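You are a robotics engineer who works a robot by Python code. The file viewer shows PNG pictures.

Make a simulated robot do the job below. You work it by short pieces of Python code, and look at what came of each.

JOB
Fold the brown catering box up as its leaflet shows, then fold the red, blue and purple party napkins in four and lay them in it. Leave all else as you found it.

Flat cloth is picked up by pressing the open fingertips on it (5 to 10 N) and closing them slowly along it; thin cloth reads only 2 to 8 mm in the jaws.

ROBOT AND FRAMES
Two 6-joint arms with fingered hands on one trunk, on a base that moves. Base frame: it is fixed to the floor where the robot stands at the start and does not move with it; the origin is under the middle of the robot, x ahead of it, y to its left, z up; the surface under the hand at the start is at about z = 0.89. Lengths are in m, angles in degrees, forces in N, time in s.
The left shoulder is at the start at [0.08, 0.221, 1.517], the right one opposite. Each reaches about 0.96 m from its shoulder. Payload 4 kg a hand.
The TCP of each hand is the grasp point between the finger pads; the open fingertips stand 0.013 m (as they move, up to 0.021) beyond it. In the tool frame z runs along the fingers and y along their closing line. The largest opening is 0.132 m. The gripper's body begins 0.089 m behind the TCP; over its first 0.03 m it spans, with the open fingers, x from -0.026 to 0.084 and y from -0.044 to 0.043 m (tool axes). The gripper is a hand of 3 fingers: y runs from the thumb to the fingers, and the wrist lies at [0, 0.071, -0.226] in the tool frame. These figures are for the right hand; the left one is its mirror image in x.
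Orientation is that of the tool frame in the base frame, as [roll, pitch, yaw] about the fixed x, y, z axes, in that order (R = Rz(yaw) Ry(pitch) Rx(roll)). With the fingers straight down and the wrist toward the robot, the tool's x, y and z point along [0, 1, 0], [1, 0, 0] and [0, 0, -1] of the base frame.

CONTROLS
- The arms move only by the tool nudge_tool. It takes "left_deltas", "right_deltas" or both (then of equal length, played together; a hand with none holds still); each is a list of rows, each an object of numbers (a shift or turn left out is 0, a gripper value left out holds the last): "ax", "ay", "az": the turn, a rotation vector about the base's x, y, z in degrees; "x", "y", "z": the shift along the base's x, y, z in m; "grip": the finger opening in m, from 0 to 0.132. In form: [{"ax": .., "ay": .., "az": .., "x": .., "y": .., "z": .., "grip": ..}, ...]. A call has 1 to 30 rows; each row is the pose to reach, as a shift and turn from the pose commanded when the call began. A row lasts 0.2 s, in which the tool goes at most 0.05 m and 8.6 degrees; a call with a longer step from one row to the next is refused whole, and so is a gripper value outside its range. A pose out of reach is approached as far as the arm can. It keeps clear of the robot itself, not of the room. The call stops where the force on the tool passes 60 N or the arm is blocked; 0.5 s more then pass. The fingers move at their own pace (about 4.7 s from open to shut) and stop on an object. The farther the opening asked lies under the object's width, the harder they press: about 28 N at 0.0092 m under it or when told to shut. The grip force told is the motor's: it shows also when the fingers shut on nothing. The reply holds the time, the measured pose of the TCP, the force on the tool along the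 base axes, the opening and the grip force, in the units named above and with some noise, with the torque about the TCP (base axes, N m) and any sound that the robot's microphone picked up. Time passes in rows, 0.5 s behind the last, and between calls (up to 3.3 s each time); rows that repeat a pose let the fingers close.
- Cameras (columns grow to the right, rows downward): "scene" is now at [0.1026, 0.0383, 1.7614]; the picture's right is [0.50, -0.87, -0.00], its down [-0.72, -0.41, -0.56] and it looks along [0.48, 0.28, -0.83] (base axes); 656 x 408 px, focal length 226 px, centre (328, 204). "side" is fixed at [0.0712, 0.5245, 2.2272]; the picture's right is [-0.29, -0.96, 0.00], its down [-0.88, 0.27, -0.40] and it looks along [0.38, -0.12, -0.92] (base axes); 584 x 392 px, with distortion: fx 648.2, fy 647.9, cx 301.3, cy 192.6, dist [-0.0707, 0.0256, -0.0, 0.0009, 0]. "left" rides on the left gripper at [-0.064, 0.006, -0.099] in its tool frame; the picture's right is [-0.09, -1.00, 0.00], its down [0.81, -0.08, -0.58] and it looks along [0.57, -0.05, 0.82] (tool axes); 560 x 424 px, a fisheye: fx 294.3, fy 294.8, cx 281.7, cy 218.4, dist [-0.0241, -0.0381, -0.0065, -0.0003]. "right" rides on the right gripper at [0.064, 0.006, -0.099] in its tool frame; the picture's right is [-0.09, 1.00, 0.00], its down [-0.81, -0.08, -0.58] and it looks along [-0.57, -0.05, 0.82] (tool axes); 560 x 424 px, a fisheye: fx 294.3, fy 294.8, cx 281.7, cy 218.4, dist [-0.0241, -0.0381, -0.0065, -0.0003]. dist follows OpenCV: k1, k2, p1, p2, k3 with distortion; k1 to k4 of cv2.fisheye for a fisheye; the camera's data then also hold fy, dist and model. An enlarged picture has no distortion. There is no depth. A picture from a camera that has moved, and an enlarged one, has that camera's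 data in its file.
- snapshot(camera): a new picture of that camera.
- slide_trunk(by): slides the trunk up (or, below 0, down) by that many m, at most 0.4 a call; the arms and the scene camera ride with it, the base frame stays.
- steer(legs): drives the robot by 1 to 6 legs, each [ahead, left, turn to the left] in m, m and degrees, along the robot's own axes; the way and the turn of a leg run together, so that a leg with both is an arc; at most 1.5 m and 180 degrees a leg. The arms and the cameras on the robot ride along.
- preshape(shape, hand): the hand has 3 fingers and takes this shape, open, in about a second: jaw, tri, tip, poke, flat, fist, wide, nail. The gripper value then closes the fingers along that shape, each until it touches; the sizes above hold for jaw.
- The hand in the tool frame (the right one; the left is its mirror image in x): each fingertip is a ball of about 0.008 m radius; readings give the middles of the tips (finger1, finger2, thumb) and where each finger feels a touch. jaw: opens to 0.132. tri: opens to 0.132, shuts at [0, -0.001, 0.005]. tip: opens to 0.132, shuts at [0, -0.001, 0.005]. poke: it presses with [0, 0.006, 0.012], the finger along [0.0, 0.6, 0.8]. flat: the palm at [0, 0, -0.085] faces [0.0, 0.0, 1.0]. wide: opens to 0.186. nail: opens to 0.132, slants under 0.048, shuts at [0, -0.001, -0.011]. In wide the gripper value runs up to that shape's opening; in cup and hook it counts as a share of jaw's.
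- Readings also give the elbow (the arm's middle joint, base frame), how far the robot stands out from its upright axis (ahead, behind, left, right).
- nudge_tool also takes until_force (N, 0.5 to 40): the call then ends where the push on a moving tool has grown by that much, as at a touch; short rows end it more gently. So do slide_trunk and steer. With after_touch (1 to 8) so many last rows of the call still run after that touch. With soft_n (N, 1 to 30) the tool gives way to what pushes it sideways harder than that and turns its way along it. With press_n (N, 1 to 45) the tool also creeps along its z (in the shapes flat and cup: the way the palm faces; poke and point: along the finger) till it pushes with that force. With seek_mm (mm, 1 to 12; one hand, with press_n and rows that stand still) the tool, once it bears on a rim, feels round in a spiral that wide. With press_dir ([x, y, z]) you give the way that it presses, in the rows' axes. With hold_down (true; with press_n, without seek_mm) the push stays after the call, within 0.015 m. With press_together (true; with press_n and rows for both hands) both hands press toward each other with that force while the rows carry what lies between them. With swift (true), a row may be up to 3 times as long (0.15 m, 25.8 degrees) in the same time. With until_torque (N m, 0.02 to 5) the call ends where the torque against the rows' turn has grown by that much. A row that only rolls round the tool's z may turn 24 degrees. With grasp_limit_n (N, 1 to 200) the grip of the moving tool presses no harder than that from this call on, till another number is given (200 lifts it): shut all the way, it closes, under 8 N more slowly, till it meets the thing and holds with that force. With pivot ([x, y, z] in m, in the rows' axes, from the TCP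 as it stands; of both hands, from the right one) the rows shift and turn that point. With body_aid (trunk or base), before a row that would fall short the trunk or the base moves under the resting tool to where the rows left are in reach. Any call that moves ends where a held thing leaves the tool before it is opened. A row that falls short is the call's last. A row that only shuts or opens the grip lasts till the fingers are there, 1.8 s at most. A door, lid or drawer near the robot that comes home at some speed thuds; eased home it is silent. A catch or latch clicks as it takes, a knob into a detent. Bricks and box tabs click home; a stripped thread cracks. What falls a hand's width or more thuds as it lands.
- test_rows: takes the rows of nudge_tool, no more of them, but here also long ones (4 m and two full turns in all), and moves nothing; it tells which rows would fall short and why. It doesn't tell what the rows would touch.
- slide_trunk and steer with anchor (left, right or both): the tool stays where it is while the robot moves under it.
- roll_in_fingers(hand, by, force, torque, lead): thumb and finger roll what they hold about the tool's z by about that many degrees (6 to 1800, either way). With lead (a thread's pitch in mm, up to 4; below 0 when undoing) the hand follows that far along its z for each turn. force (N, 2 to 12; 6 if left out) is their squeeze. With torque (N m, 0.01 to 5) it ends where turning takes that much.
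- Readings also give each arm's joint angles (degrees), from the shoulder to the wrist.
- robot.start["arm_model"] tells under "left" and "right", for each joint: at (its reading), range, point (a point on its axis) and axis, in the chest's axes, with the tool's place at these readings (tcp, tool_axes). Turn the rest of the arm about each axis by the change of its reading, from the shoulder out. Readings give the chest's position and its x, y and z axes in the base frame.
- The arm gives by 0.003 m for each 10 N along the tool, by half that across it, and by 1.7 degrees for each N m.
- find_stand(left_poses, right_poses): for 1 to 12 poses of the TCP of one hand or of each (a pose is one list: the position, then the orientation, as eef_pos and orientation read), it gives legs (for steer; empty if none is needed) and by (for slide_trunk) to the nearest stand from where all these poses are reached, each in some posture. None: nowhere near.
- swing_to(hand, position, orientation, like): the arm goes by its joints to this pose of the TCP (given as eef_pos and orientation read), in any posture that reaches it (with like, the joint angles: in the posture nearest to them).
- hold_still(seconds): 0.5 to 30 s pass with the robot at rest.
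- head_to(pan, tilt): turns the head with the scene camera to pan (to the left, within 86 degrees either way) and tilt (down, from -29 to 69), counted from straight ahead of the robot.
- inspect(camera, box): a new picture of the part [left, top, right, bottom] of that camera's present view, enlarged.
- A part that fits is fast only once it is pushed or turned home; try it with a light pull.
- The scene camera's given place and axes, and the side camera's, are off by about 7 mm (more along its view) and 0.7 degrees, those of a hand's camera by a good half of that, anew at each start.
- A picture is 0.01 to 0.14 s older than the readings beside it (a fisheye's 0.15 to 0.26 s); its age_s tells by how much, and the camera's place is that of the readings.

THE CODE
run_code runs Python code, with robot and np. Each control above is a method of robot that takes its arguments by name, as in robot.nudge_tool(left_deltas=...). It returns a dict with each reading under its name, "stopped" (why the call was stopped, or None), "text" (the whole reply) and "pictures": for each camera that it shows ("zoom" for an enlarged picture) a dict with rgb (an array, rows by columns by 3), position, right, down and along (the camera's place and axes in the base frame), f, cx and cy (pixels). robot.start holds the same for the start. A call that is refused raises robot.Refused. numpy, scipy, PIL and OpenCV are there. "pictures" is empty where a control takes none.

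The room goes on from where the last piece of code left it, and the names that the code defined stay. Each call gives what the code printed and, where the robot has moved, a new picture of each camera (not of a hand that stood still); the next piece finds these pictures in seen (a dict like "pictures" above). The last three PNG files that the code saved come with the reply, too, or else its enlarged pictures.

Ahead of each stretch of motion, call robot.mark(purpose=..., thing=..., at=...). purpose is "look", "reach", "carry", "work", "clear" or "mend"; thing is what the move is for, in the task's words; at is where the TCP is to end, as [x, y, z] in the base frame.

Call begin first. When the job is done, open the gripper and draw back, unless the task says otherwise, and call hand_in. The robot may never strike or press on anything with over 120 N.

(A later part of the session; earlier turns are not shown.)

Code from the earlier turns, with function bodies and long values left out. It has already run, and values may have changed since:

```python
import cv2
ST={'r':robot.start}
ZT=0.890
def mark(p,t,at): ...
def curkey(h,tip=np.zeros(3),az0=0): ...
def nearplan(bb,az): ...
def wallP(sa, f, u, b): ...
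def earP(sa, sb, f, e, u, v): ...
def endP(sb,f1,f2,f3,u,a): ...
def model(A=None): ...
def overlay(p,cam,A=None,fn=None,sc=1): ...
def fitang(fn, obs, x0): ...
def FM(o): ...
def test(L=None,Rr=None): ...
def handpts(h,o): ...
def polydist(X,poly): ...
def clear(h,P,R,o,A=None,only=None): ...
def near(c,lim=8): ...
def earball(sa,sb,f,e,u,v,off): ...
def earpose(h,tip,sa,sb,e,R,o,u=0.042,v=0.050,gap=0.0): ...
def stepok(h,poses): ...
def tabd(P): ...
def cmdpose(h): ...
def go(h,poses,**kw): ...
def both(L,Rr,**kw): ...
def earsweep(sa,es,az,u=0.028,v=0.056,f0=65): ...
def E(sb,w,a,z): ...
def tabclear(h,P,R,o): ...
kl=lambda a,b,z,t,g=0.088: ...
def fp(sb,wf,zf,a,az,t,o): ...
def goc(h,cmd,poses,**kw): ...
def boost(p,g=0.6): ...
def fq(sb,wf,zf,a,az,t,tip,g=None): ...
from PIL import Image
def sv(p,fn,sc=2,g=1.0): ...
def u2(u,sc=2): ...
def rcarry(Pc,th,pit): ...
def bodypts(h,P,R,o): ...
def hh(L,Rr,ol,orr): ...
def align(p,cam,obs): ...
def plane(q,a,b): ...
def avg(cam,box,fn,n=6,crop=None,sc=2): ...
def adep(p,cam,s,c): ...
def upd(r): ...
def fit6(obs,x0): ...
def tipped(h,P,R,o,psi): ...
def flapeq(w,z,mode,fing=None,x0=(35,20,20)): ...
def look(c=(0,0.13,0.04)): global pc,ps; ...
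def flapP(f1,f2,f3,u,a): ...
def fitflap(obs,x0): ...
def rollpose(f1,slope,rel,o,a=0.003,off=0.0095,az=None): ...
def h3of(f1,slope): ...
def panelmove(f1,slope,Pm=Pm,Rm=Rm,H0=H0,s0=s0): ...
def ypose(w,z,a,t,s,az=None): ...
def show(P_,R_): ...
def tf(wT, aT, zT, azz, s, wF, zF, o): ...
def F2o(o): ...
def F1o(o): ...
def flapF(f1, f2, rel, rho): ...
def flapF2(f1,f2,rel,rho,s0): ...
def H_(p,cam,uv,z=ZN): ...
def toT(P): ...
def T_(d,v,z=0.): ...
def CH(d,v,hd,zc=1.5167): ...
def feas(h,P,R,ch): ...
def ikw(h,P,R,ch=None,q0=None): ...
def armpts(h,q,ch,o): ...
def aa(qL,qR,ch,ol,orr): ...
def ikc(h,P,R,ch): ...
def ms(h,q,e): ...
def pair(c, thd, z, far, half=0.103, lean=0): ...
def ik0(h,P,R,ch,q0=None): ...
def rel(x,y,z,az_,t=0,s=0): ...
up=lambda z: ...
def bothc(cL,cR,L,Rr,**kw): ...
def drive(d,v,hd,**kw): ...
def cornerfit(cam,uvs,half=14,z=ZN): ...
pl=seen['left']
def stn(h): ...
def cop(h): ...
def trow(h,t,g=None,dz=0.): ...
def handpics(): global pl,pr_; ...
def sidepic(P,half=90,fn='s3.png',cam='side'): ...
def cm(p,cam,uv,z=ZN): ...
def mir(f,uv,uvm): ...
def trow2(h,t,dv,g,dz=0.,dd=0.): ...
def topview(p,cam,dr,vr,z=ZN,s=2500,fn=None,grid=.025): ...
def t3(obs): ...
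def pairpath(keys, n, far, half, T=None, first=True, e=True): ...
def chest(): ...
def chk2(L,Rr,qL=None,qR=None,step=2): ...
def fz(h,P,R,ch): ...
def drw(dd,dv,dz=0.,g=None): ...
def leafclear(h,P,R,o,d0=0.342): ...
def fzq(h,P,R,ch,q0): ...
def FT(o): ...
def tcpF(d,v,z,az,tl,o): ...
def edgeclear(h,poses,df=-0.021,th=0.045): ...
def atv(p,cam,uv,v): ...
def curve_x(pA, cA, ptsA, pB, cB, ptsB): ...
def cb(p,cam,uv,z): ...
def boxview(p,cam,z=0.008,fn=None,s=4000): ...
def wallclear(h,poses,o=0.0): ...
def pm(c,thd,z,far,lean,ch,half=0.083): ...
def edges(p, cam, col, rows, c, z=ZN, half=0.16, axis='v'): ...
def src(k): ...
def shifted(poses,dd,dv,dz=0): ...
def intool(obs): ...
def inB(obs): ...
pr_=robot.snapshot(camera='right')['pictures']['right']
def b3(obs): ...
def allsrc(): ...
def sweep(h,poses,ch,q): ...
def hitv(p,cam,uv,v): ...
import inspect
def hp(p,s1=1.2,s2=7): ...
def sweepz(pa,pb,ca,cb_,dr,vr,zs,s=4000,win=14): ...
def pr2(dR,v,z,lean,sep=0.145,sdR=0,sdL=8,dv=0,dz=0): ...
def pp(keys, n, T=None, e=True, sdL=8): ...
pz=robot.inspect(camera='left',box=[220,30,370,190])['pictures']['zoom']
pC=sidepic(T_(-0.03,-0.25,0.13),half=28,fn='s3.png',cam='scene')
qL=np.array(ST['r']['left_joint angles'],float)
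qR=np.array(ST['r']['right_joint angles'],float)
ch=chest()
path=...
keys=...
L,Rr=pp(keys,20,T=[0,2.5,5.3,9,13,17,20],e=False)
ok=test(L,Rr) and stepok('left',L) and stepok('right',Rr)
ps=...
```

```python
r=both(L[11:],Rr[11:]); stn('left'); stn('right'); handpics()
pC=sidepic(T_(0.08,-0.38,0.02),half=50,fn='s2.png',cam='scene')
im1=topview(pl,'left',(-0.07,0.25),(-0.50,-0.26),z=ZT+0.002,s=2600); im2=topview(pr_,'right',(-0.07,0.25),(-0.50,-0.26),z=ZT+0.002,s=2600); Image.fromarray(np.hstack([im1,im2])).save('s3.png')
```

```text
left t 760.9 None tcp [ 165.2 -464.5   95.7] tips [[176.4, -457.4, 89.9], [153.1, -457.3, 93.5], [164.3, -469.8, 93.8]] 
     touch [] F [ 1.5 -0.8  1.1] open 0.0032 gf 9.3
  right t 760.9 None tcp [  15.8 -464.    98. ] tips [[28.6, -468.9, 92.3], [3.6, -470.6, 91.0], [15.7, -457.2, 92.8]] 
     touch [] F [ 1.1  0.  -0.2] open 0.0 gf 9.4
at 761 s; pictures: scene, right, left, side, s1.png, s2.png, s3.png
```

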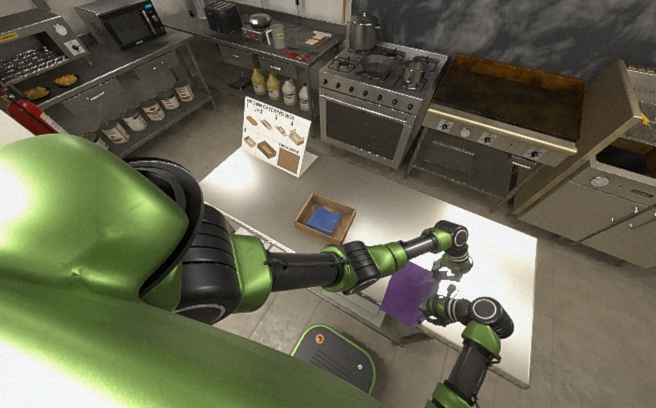

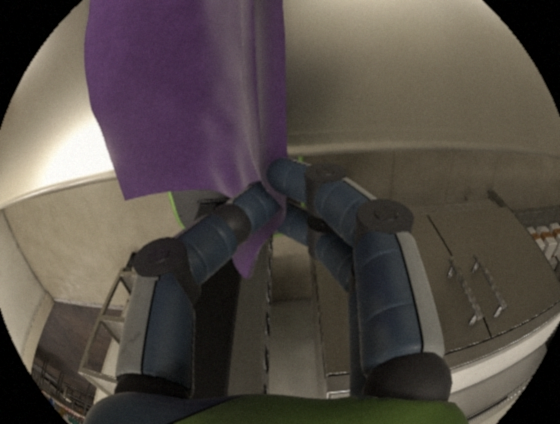

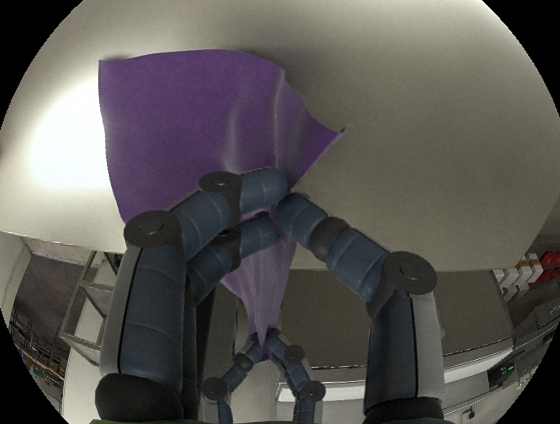

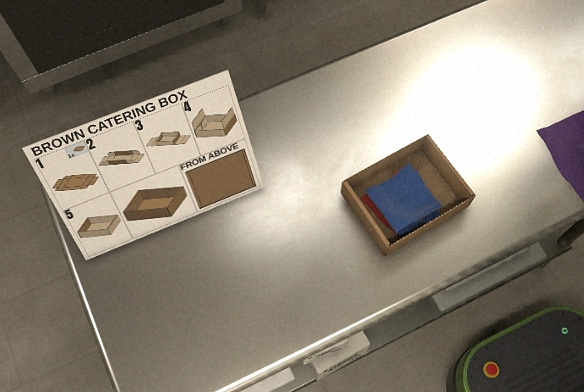

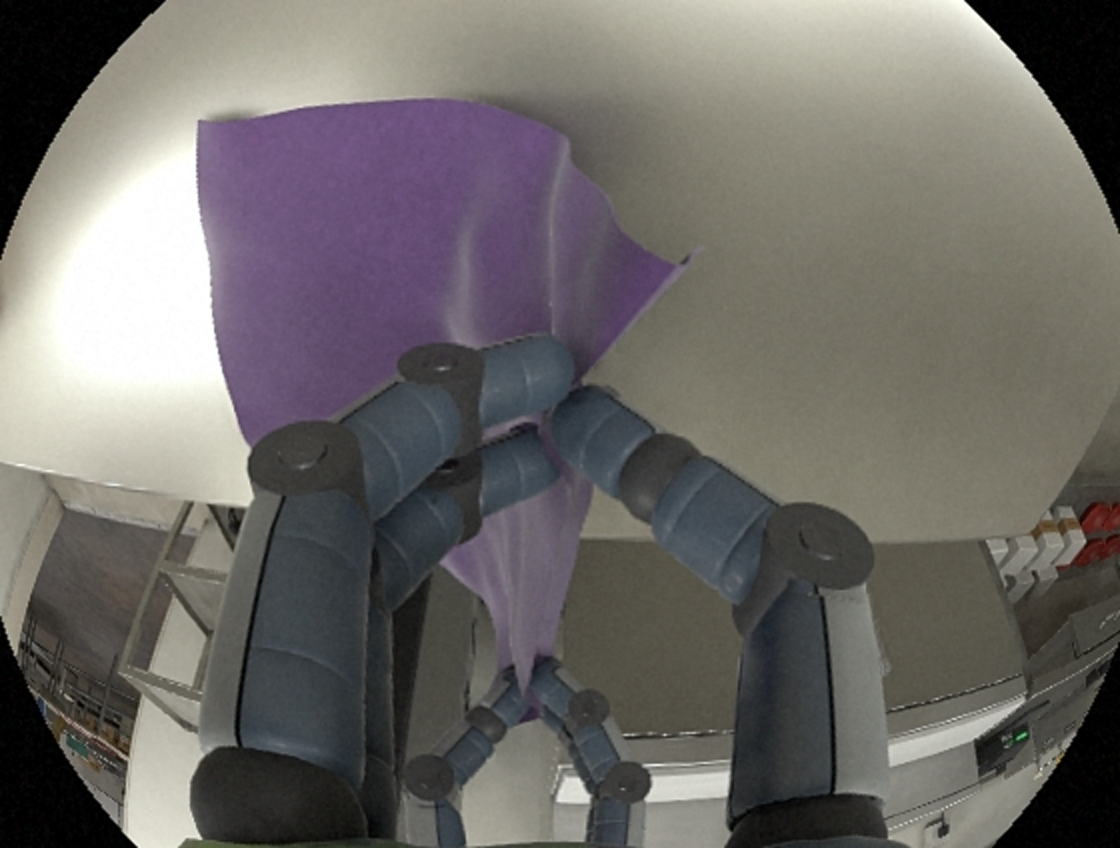

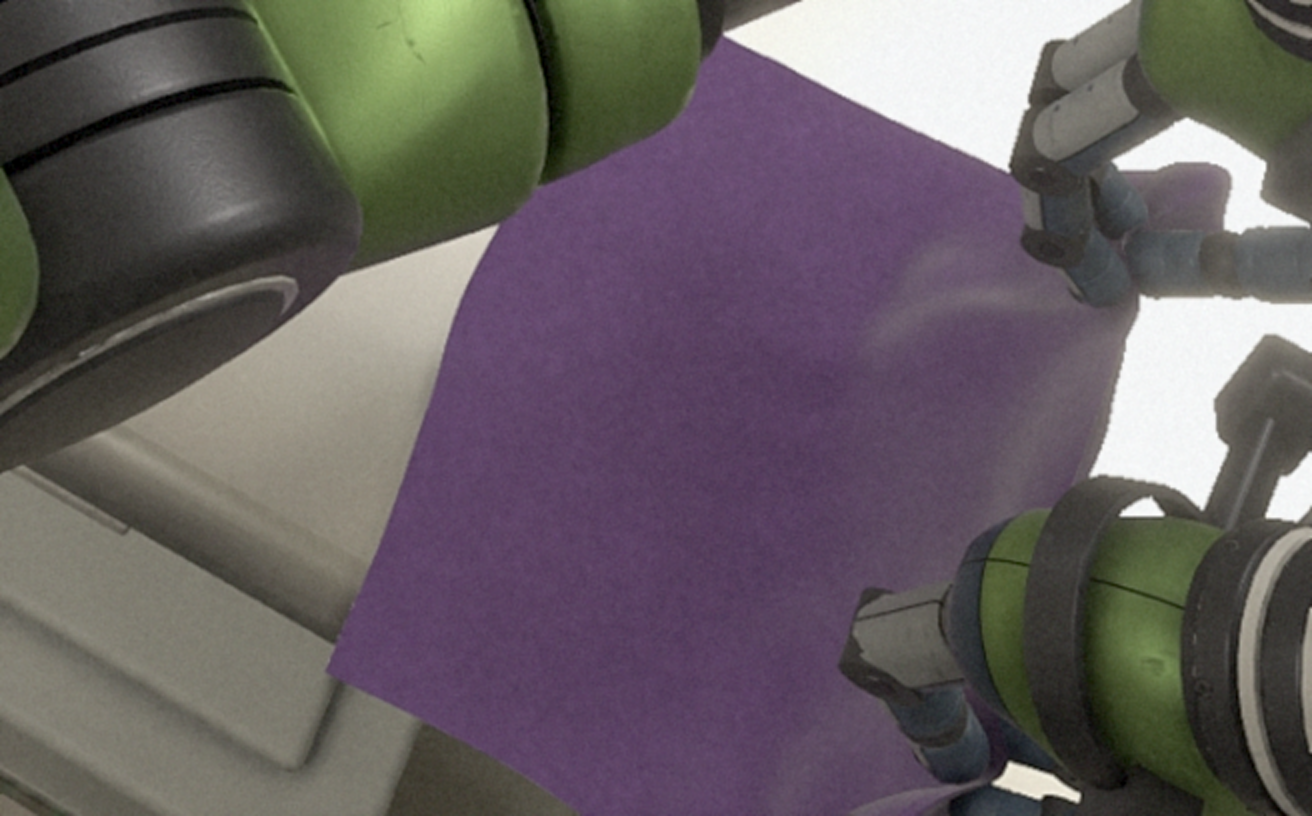

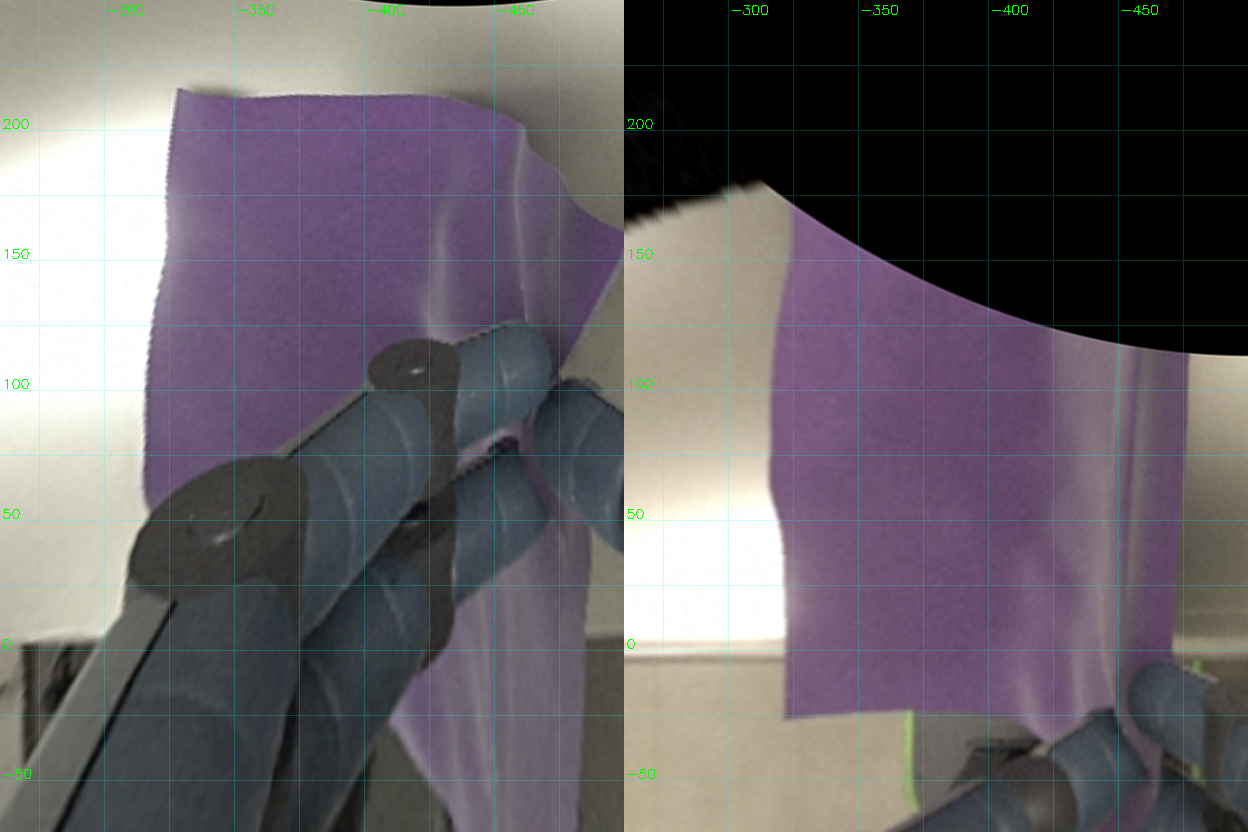

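```python
print('near corner',t3([(pr_,'right',(249,399)),(pC,'scene',(328,671))]))
print('far corner',cm(pl,'left',(198,120),ZT+0.004),cm(pl,'left',(198,120),ZT+0.008))
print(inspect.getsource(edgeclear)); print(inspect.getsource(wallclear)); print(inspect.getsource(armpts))
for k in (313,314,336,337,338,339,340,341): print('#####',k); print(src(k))
```

```text
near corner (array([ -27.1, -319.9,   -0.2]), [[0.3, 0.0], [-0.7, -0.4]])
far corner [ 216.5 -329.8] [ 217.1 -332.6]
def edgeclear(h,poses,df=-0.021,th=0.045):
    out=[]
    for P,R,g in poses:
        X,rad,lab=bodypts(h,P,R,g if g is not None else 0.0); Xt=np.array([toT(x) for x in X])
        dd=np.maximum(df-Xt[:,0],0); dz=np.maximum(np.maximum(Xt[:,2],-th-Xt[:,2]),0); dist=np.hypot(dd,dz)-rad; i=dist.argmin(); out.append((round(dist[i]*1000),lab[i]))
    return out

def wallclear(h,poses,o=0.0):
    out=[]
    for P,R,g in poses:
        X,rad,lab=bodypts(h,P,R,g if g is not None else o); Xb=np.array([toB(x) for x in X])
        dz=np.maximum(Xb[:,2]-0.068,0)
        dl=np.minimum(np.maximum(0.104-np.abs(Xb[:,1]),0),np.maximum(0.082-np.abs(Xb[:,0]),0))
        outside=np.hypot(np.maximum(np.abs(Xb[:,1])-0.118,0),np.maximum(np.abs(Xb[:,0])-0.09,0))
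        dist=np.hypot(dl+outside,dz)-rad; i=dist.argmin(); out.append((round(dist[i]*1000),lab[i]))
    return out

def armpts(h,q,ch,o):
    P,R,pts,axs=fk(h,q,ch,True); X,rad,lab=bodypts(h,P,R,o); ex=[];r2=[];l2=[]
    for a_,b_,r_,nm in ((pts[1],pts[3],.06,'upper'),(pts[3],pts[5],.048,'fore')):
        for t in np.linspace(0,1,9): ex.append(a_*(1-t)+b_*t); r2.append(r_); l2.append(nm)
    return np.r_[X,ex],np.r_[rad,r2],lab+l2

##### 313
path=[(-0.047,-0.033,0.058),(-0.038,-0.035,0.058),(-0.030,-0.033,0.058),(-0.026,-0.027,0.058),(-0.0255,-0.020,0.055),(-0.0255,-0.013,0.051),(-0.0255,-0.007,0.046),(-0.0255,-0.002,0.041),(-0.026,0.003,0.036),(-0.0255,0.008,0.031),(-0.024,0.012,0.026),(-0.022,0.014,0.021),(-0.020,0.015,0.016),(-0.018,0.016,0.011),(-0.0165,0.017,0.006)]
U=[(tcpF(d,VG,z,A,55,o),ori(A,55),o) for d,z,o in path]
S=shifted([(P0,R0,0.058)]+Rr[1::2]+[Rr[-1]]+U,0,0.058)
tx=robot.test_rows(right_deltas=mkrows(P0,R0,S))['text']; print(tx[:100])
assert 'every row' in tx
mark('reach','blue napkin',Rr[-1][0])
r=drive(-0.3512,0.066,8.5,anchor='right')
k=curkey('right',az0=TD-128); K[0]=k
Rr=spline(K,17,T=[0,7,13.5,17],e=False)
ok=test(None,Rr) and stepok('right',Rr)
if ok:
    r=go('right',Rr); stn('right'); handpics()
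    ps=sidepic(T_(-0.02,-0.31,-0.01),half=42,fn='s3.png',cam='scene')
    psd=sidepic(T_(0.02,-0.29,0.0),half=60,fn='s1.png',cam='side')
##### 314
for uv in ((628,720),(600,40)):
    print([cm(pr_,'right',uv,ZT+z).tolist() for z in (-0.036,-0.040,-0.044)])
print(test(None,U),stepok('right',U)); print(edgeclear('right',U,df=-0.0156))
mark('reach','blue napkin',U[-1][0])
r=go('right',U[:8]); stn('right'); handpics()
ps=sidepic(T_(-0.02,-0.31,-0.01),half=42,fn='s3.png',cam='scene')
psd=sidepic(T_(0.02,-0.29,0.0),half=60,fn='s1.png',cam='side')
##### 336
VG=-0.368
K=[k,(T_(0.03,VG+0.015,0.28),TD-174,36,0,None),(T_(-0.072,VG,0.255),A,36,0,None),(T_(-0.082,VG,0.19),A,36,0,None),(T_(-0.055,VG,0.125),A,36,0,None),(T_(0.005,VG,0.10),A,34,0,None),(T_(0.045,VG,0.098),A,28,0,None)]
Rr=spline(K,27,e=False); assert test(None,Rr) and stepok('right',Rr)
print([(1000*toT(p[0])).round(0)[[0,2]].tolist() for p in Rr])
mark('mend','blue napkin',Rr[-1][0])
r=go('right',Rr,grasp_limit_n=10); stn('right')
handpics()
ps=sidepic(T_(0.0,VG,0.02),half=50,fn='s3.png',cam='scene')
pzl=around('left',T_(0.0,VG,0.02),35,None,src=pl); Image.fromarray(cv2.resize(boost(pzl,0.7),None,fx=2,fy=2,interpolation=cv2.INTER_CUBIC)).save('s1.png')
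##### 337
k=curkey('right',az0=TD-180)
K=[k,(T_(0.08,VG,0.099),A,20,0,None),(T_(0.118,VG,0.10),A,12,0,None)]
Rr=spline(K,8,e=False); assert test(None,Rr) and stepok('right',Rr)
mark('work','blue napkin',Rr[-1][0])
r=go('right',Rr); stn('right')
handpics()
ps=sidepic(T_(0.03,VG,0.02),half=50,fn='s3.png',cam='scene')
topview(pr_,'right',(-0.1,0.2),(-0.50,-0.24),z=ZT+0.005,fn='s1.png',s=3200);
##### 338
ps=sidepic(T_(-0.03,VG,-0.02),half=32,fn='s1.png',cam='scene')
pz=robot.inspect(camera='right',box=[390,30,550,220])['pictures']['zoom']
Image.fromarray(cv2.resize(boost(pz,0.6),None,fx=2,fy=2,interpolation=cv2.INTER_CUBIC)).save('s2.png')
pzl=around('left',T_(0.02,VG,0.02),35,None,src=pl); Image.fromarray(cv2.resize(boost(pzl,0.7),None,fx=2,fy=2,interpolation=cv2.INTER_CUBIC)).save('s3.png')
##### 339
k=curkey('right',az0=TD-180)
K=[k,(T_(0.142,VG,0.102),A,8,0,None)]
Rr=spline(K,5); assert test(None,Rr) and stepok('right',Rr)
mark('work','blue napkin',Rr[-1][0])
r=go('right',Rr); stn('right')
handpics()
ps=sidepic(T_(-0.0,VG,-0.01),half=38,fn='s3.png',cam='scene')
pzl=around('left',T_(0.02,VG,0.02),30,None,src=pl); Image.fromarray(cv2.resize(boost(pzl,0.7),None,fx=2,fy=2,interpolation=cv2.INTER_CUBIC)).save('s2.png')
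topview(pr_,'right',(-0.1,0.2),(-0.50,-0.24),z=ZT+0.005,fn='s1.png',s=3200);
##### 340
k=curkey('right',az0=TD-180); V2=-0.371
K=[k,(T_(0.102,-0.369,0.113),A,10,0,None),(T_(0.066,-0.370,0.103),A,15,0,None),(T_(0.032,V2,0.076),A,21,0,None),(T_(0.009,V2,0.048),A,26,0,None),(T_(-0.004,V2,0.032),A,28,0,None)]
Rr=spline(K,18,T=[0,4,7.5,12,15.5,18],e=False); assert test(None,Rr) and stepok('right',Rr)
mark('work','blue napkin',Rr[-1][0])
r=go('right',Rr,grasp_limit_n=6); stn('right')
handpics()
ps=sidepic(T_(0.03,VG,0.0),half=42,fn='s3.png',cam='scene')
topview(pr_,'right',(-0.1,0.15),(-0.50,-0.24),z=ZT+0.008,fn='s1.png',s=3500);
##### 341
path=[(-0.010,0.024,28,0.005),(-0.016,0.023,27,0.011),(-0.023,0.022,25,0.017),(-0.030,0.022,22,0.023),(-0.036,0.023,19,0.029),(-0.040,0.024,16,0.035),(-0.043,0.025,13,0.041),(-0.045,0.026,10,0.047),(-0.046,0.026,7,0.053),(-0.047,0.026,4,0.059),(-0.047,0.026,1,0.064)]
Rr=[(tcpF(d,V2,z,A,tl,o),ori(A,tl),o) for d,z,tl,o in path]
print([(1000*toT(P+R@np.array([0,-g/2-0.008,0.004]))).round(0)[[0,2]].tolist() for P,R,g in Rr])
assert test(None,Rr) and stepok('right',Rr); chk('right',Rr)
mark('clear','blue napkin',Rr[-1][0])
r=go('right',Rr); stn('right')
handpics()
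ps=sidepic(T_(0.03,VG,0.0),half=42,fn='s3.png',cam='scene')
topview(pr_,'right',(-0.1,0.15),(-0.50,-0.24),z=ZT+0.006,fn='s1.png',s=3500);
at 761 s; pictures: none, as the robot has not moved
```

```python
keys=[(0.016,-0.436,0.100,5,None,0.149,-0.001,-0.002),(0.016,-0.402,0.087,11,None,0.149,-0.002,-0.002),(0.016,-0.374,0.064,18,None,0.149,-0.002,-0.002),(0.016,-0.358,0.042,23,None,0.149,-0.002,-0.002)]
L,Rr=pp(keys,14,T=[0,3.5,7,10.5,14],e=False)
ok=test(L,Rr) and stepok('left',L) and stepok('right',Rr); QL,QR=chk2(L,Rr,step=3)
if ok:
    mark('work','purple napkin',Rr[-1][0])
    r=both(L,Rr); stn('left'); stn('right'); handpics()
    pC=sidepic(T_(0.08,-0.38,0.02),half=50,fn='s3.png',cam='scene')
```

```text
left max step [0.011 2.117] 14
right max step [0.011 2.117] 14
left bad [] min margin 42.6 end [-18.  24.  47.  67. -72.  86.]
right bad [] min margin 15.1 end [-28.  -7.  98.  15. -82. 118.]
[(48, 'ball', 'cam'), (47, 'palm', 'cam'), (47, 'palm', 'cam'), (47, 'palm', 'cam'), (47, 'palm', 'cam')]
  left t 765.2 None tcp [ 164.9 -359.5   39.8] tips [[176.1, -355.3, 31.6], [152.8, -353.6, 34.9], [163.9, -365.1, 40.1]] 
     touch [] F [ 2.6 -0.4  1.2] open 0.0032 gf 8.9
  right t 765.2 None tcp [  16.2 -357.7   42.2] tips [[28.9, -364.6, 38.9], [3.9, -365.3, 37.6], [16.1, -353.5, 34.8]] 
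     touch [] F [ 0.9 -0.2  0. ] open 0.0 gf 9.0
at 766 s; pictures: scene, right, left, side, s1.png, s2.png, s3.png
```

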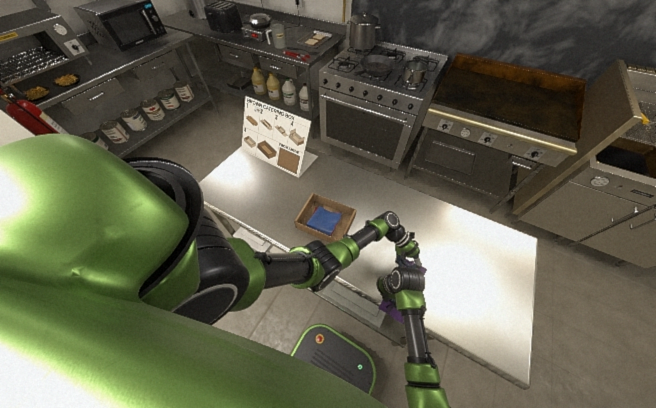

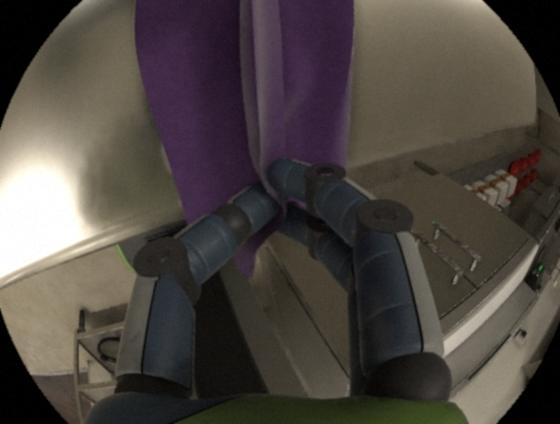

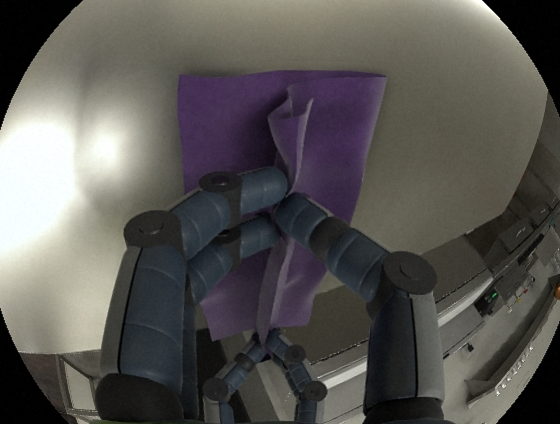

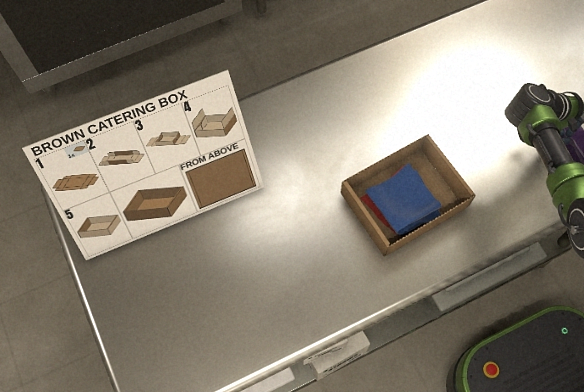

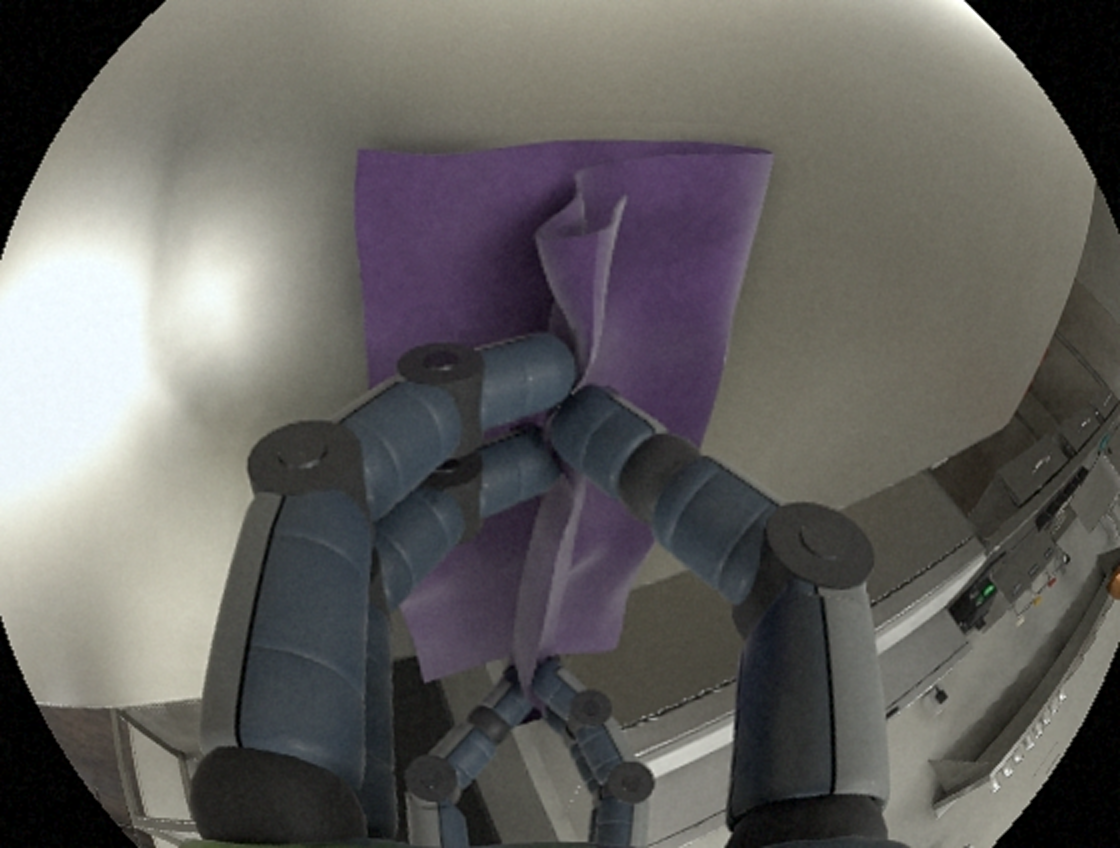

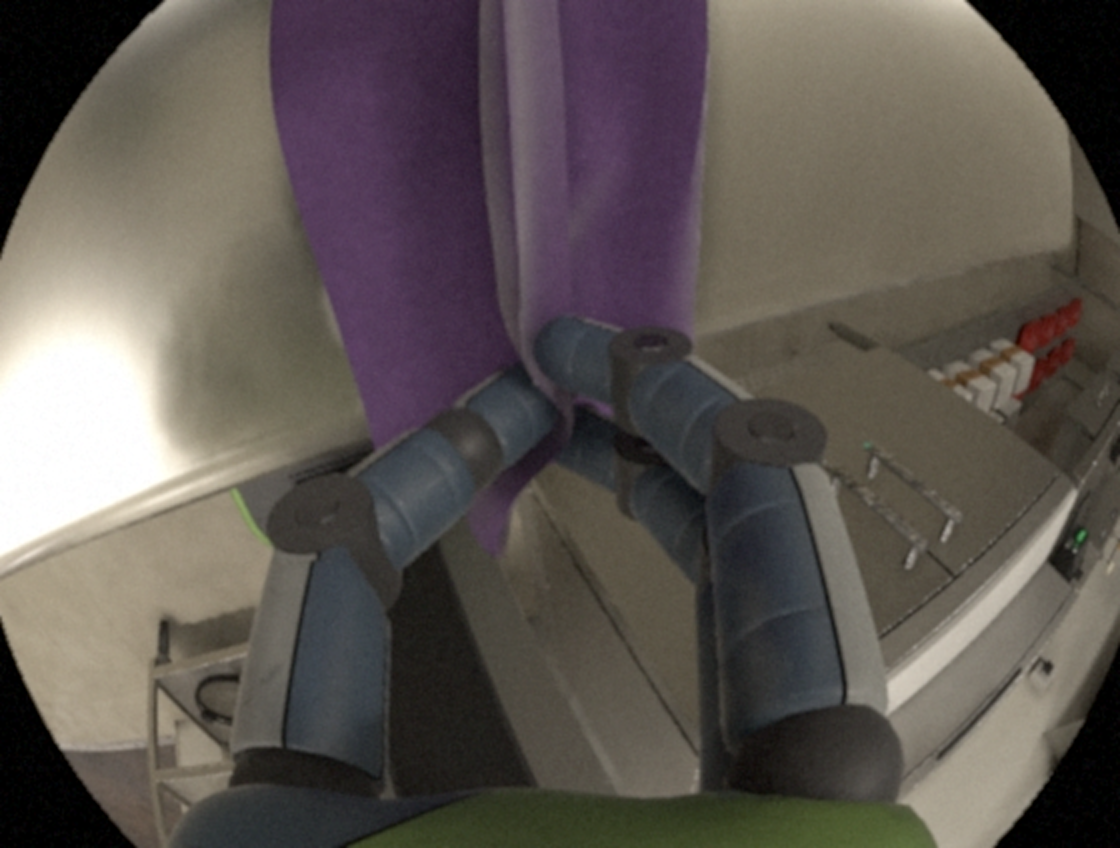

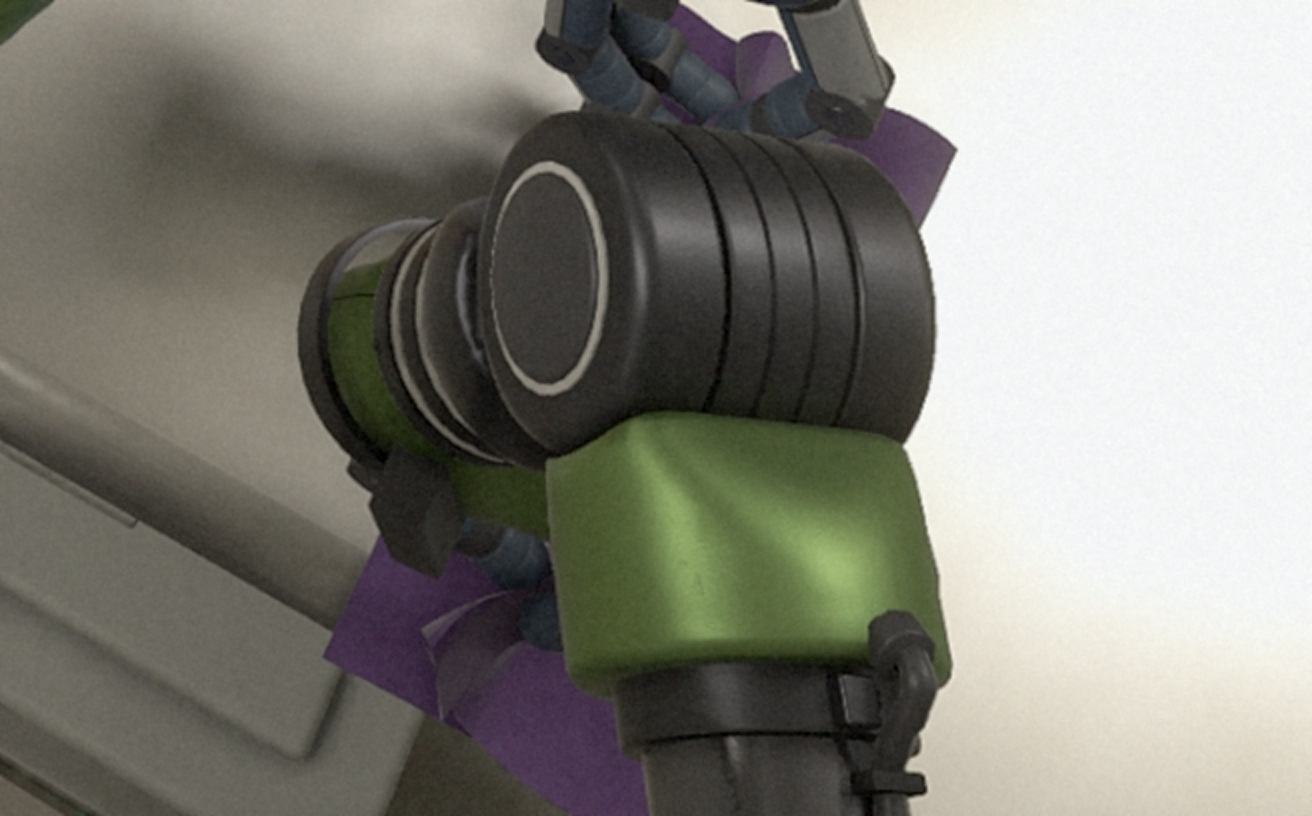

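```python
im1=topview(pl,'left',(-0.07,0.25),(-0.50,-0.28),z=ZT+0.006,s=2800); im2=topview(pr_,'right',(-0.07,0.25),(-0.50,-0.28),z=ZT+0.006,s=2800); Image.fromarray(np.hstack([im1,im2])).save('s3.png')
print('far fold',t3([(pl,'left',(772,152)),(pC,'scene',(957,150))]))
print('near hem corner',t3([(pl,'left',(426,682)),(pC,'scene',(323,657))]))
pz=robot.inspect(camera='left',box=[230,50,410,210])['pictures']['zoom']
Image.fromarray(cv2.resize(boost(pz,0.55),None,fx=2,fy=2,interpolation=cv2.INTER_CUBIC)).save('s1.png')
pC2=sidepic(T_(-0.015,-0.385,0.01),half=28,fn='s2.png',cam='scene')
```

```text
far fold (array([ 213.6, -432.9,    1.8]), [[2.0, -0.7], [-2.2, 0.6]])
near hem corner (array([ -27.6, -317.4,    0.7]), [[-1.8, 0.2], [2.8, 1.6]])
at 766 s; pictures: s3.png, s1.png, s2.png
```

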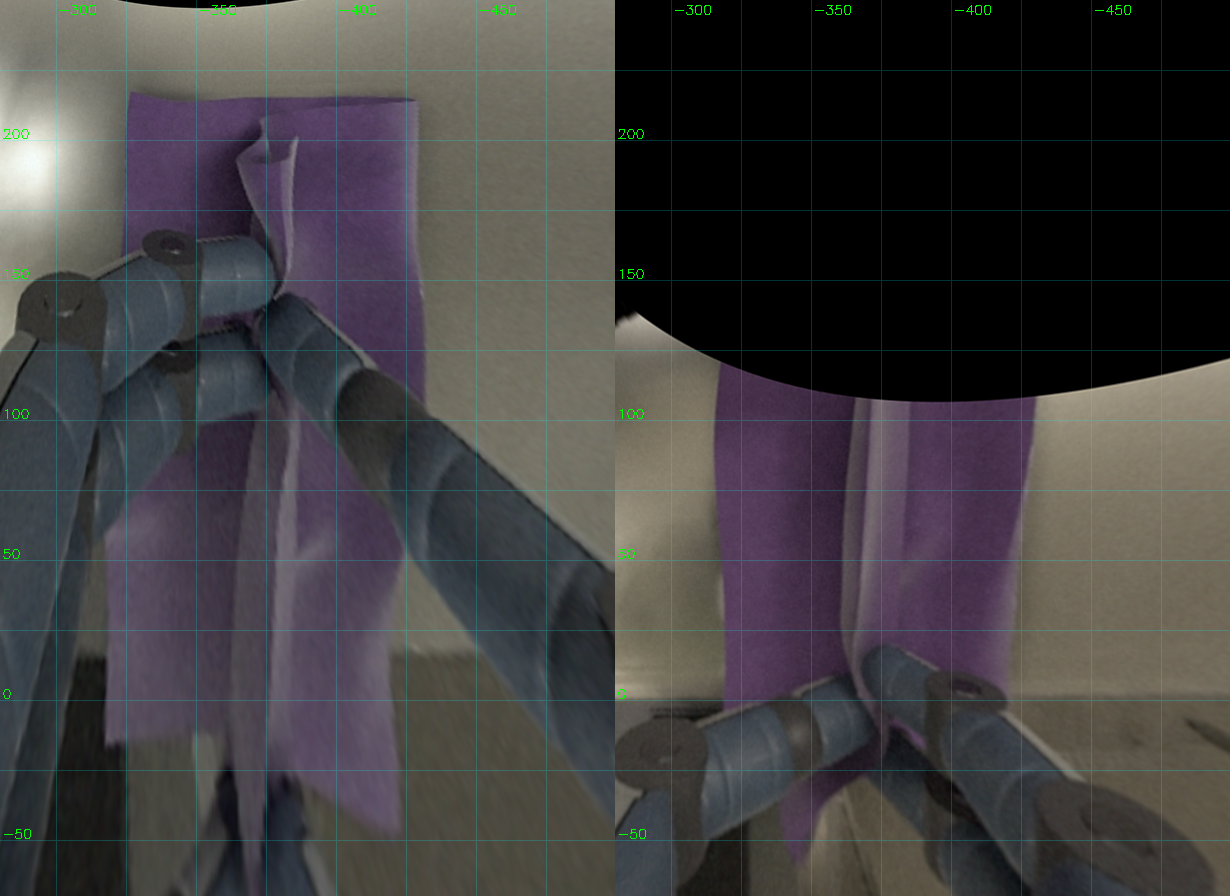

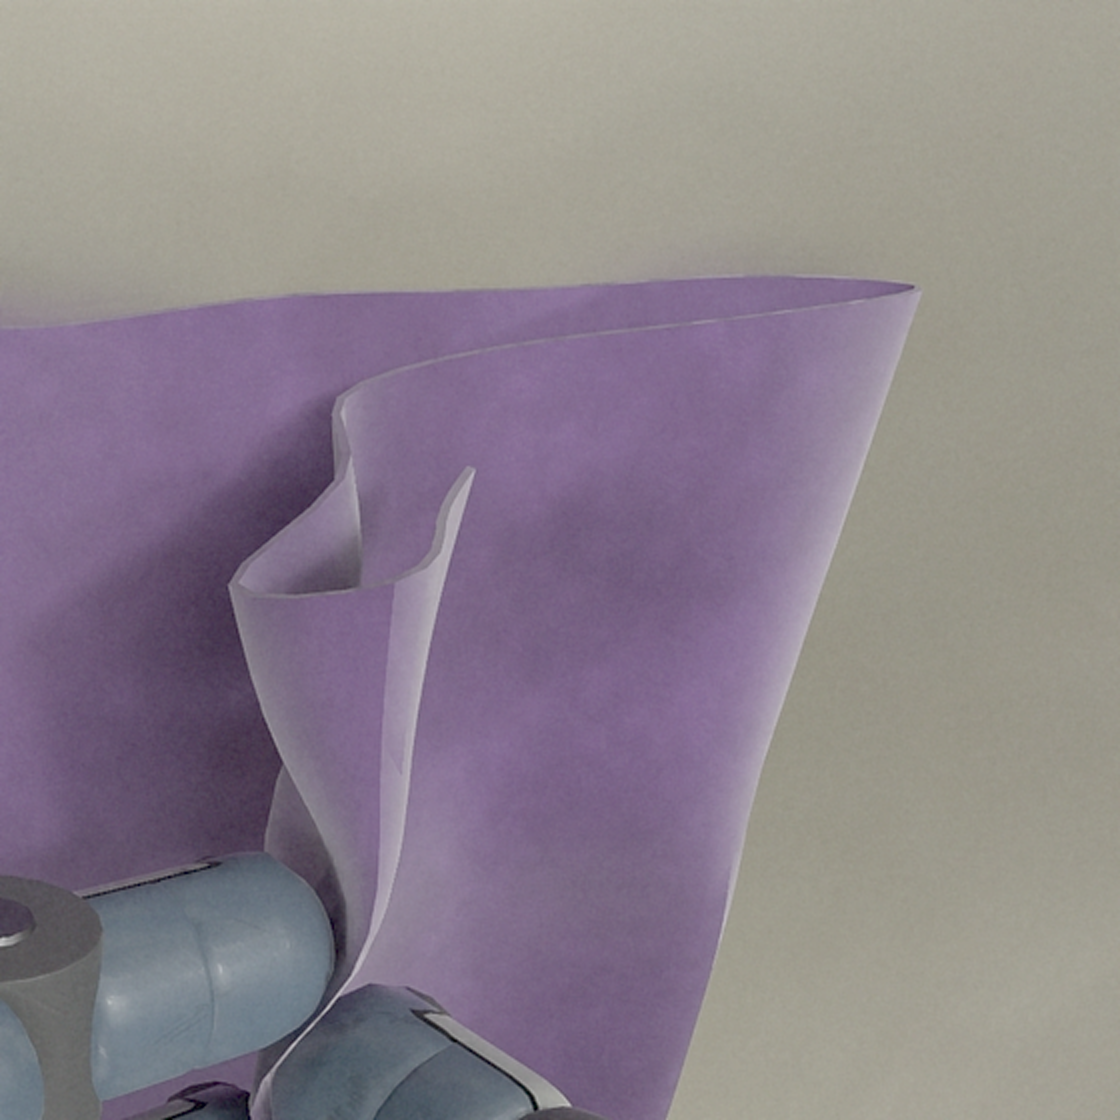

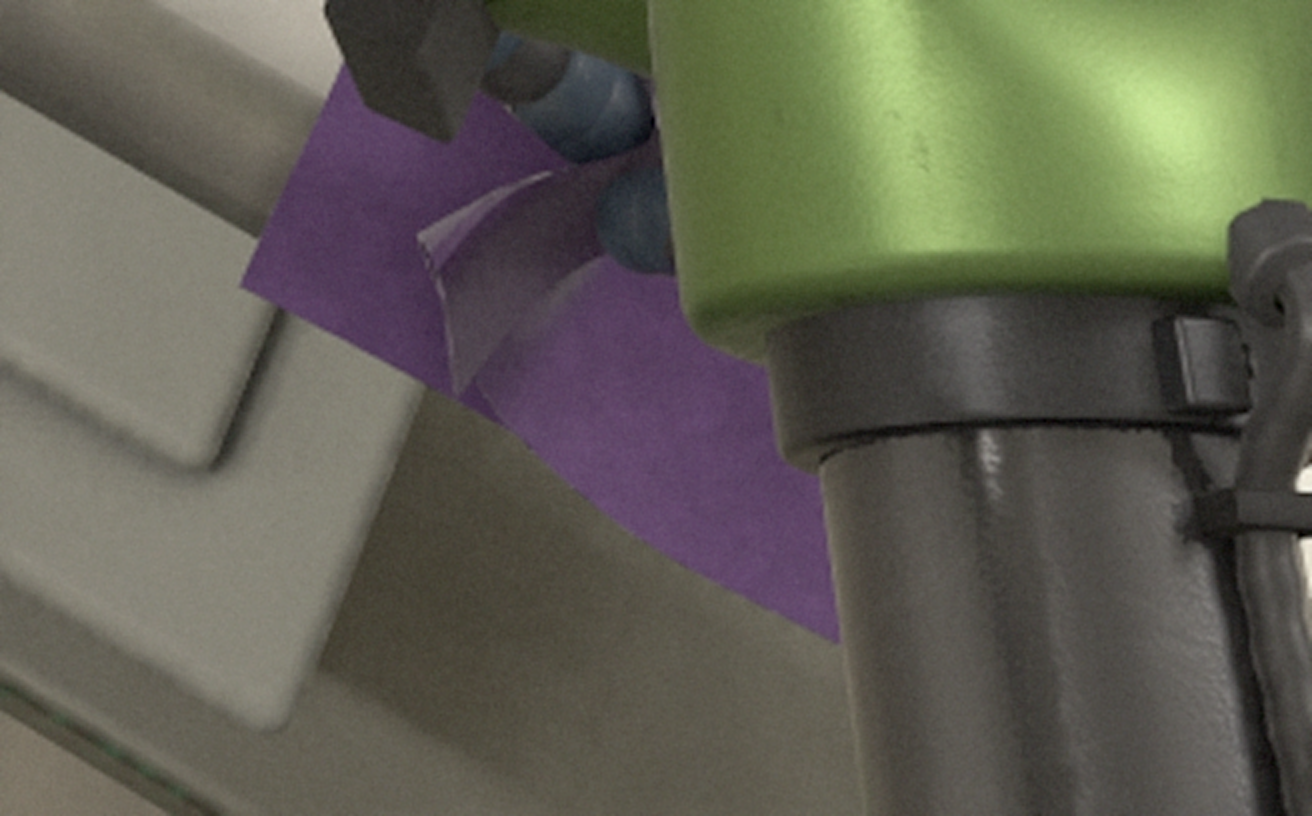

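```python
keys=[(0.016,-0.390,0.070,14,None,0.149,-0.001,0.0),(0.016,-0.428,0.096,6,None,0.149,0,0.001),(0.016,-0.460,0.095,2,None,0.149,0,0.002),(0.016,-0.438,0.097,5,None,0.149,0,0.002),(0.016,-0.411,0.074,12,None,0.149,0,0.002),(0.016,-0.380,0.042,20,None,0.149,0,0.002)]
L,Rr=pp(keys,20,T=[0,3,6.5,10,13,16,20],e=False)
print([(1000*toT(a[0])).round(0)[1:].tolist() for a in Rr])
ok=test(L,Rr) and stepok('left',L) and stepok('right',Rr); QL,QR=chk2(L,Rr,step=3)
if ok:
    mark('mend','purple napkin',Rr[-1][0])
    r=both(L,Rr); stn('left'); stn('right'); handpics()
    pC=sidepic(T_(0.08,-0.38,0.02),half=50,fn='s2.png',cam='scene')
    im1=topview(pl,'left',(-0.07,0.25),(-0.50,-0.28),z=ZT+0.006,s=2800); im2=topview(pr_,'right',(-0.07,0.25),(-0.50,-0.28),z=ZT+0.006,s=2800); Image.fromarray(np.hstack([im1,im2])).save('s3.png')
```

```text
[[-368.0, 52.0], [-379.0, 61.0], [-390.0, 70.0], [-401.0, 79.0], [-412.0, 89.0], [-423.0, 95.0], [-433.0, 96.0], [-445.0, 96.0], [-456.0, 95.0], [-460.0, 95.0], [-456.0, 96.0], [-447.0, 96.0], [-438.0, 97.0], [-429.0, 93.0], [-420.0, 83.0], [-411.0, 74.0], [-403.0, 66.0], [-395.0, 58.0], [-387.0, 50.0], [-380.0, 42.0]]
left max step [0.015 3.235] 20
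right max step [0.015 3.146] 20
left bad [] min margin 43.5 end [-22.  25.  48.  64. -69.  90.]
right bad [] min margin 15.3 end [-23. -10. 100.  19. -83. 111.]
[(47, 'palm', 'cam'), (48, 'palm', 'cam'), (48, 'palm', 'cam'), (48, 'palm', 'cam'), (48, 'palm', 'cam'), (48, 'palm', 'cam'), (48, 'palm', 'cam')]
  left t 771.4 None tcp [ 165.3 -380.1   44.6] tips [[176.5, -375.3, 36.7], [153.2, -374.1, 40.0], [164.4, -385.7, 44.6]] 
     touch [] F [ 2.3 -1.   1.2] open 0.0032 gf 9.1
  right t 771.4 None tcp [  16.3 -380.8   41.7] tips [[29.1, -387.4, 38.0], [4.1, -388.2, 36.7], [16.2, -376.2, 34.5]] 
     touch [] F [ 1.1 -0.2 -0.1] open 0.0 gf 8.7
at 775 s; pictures: scene, right, left, side, s1.png, s2.png, s3.png
```

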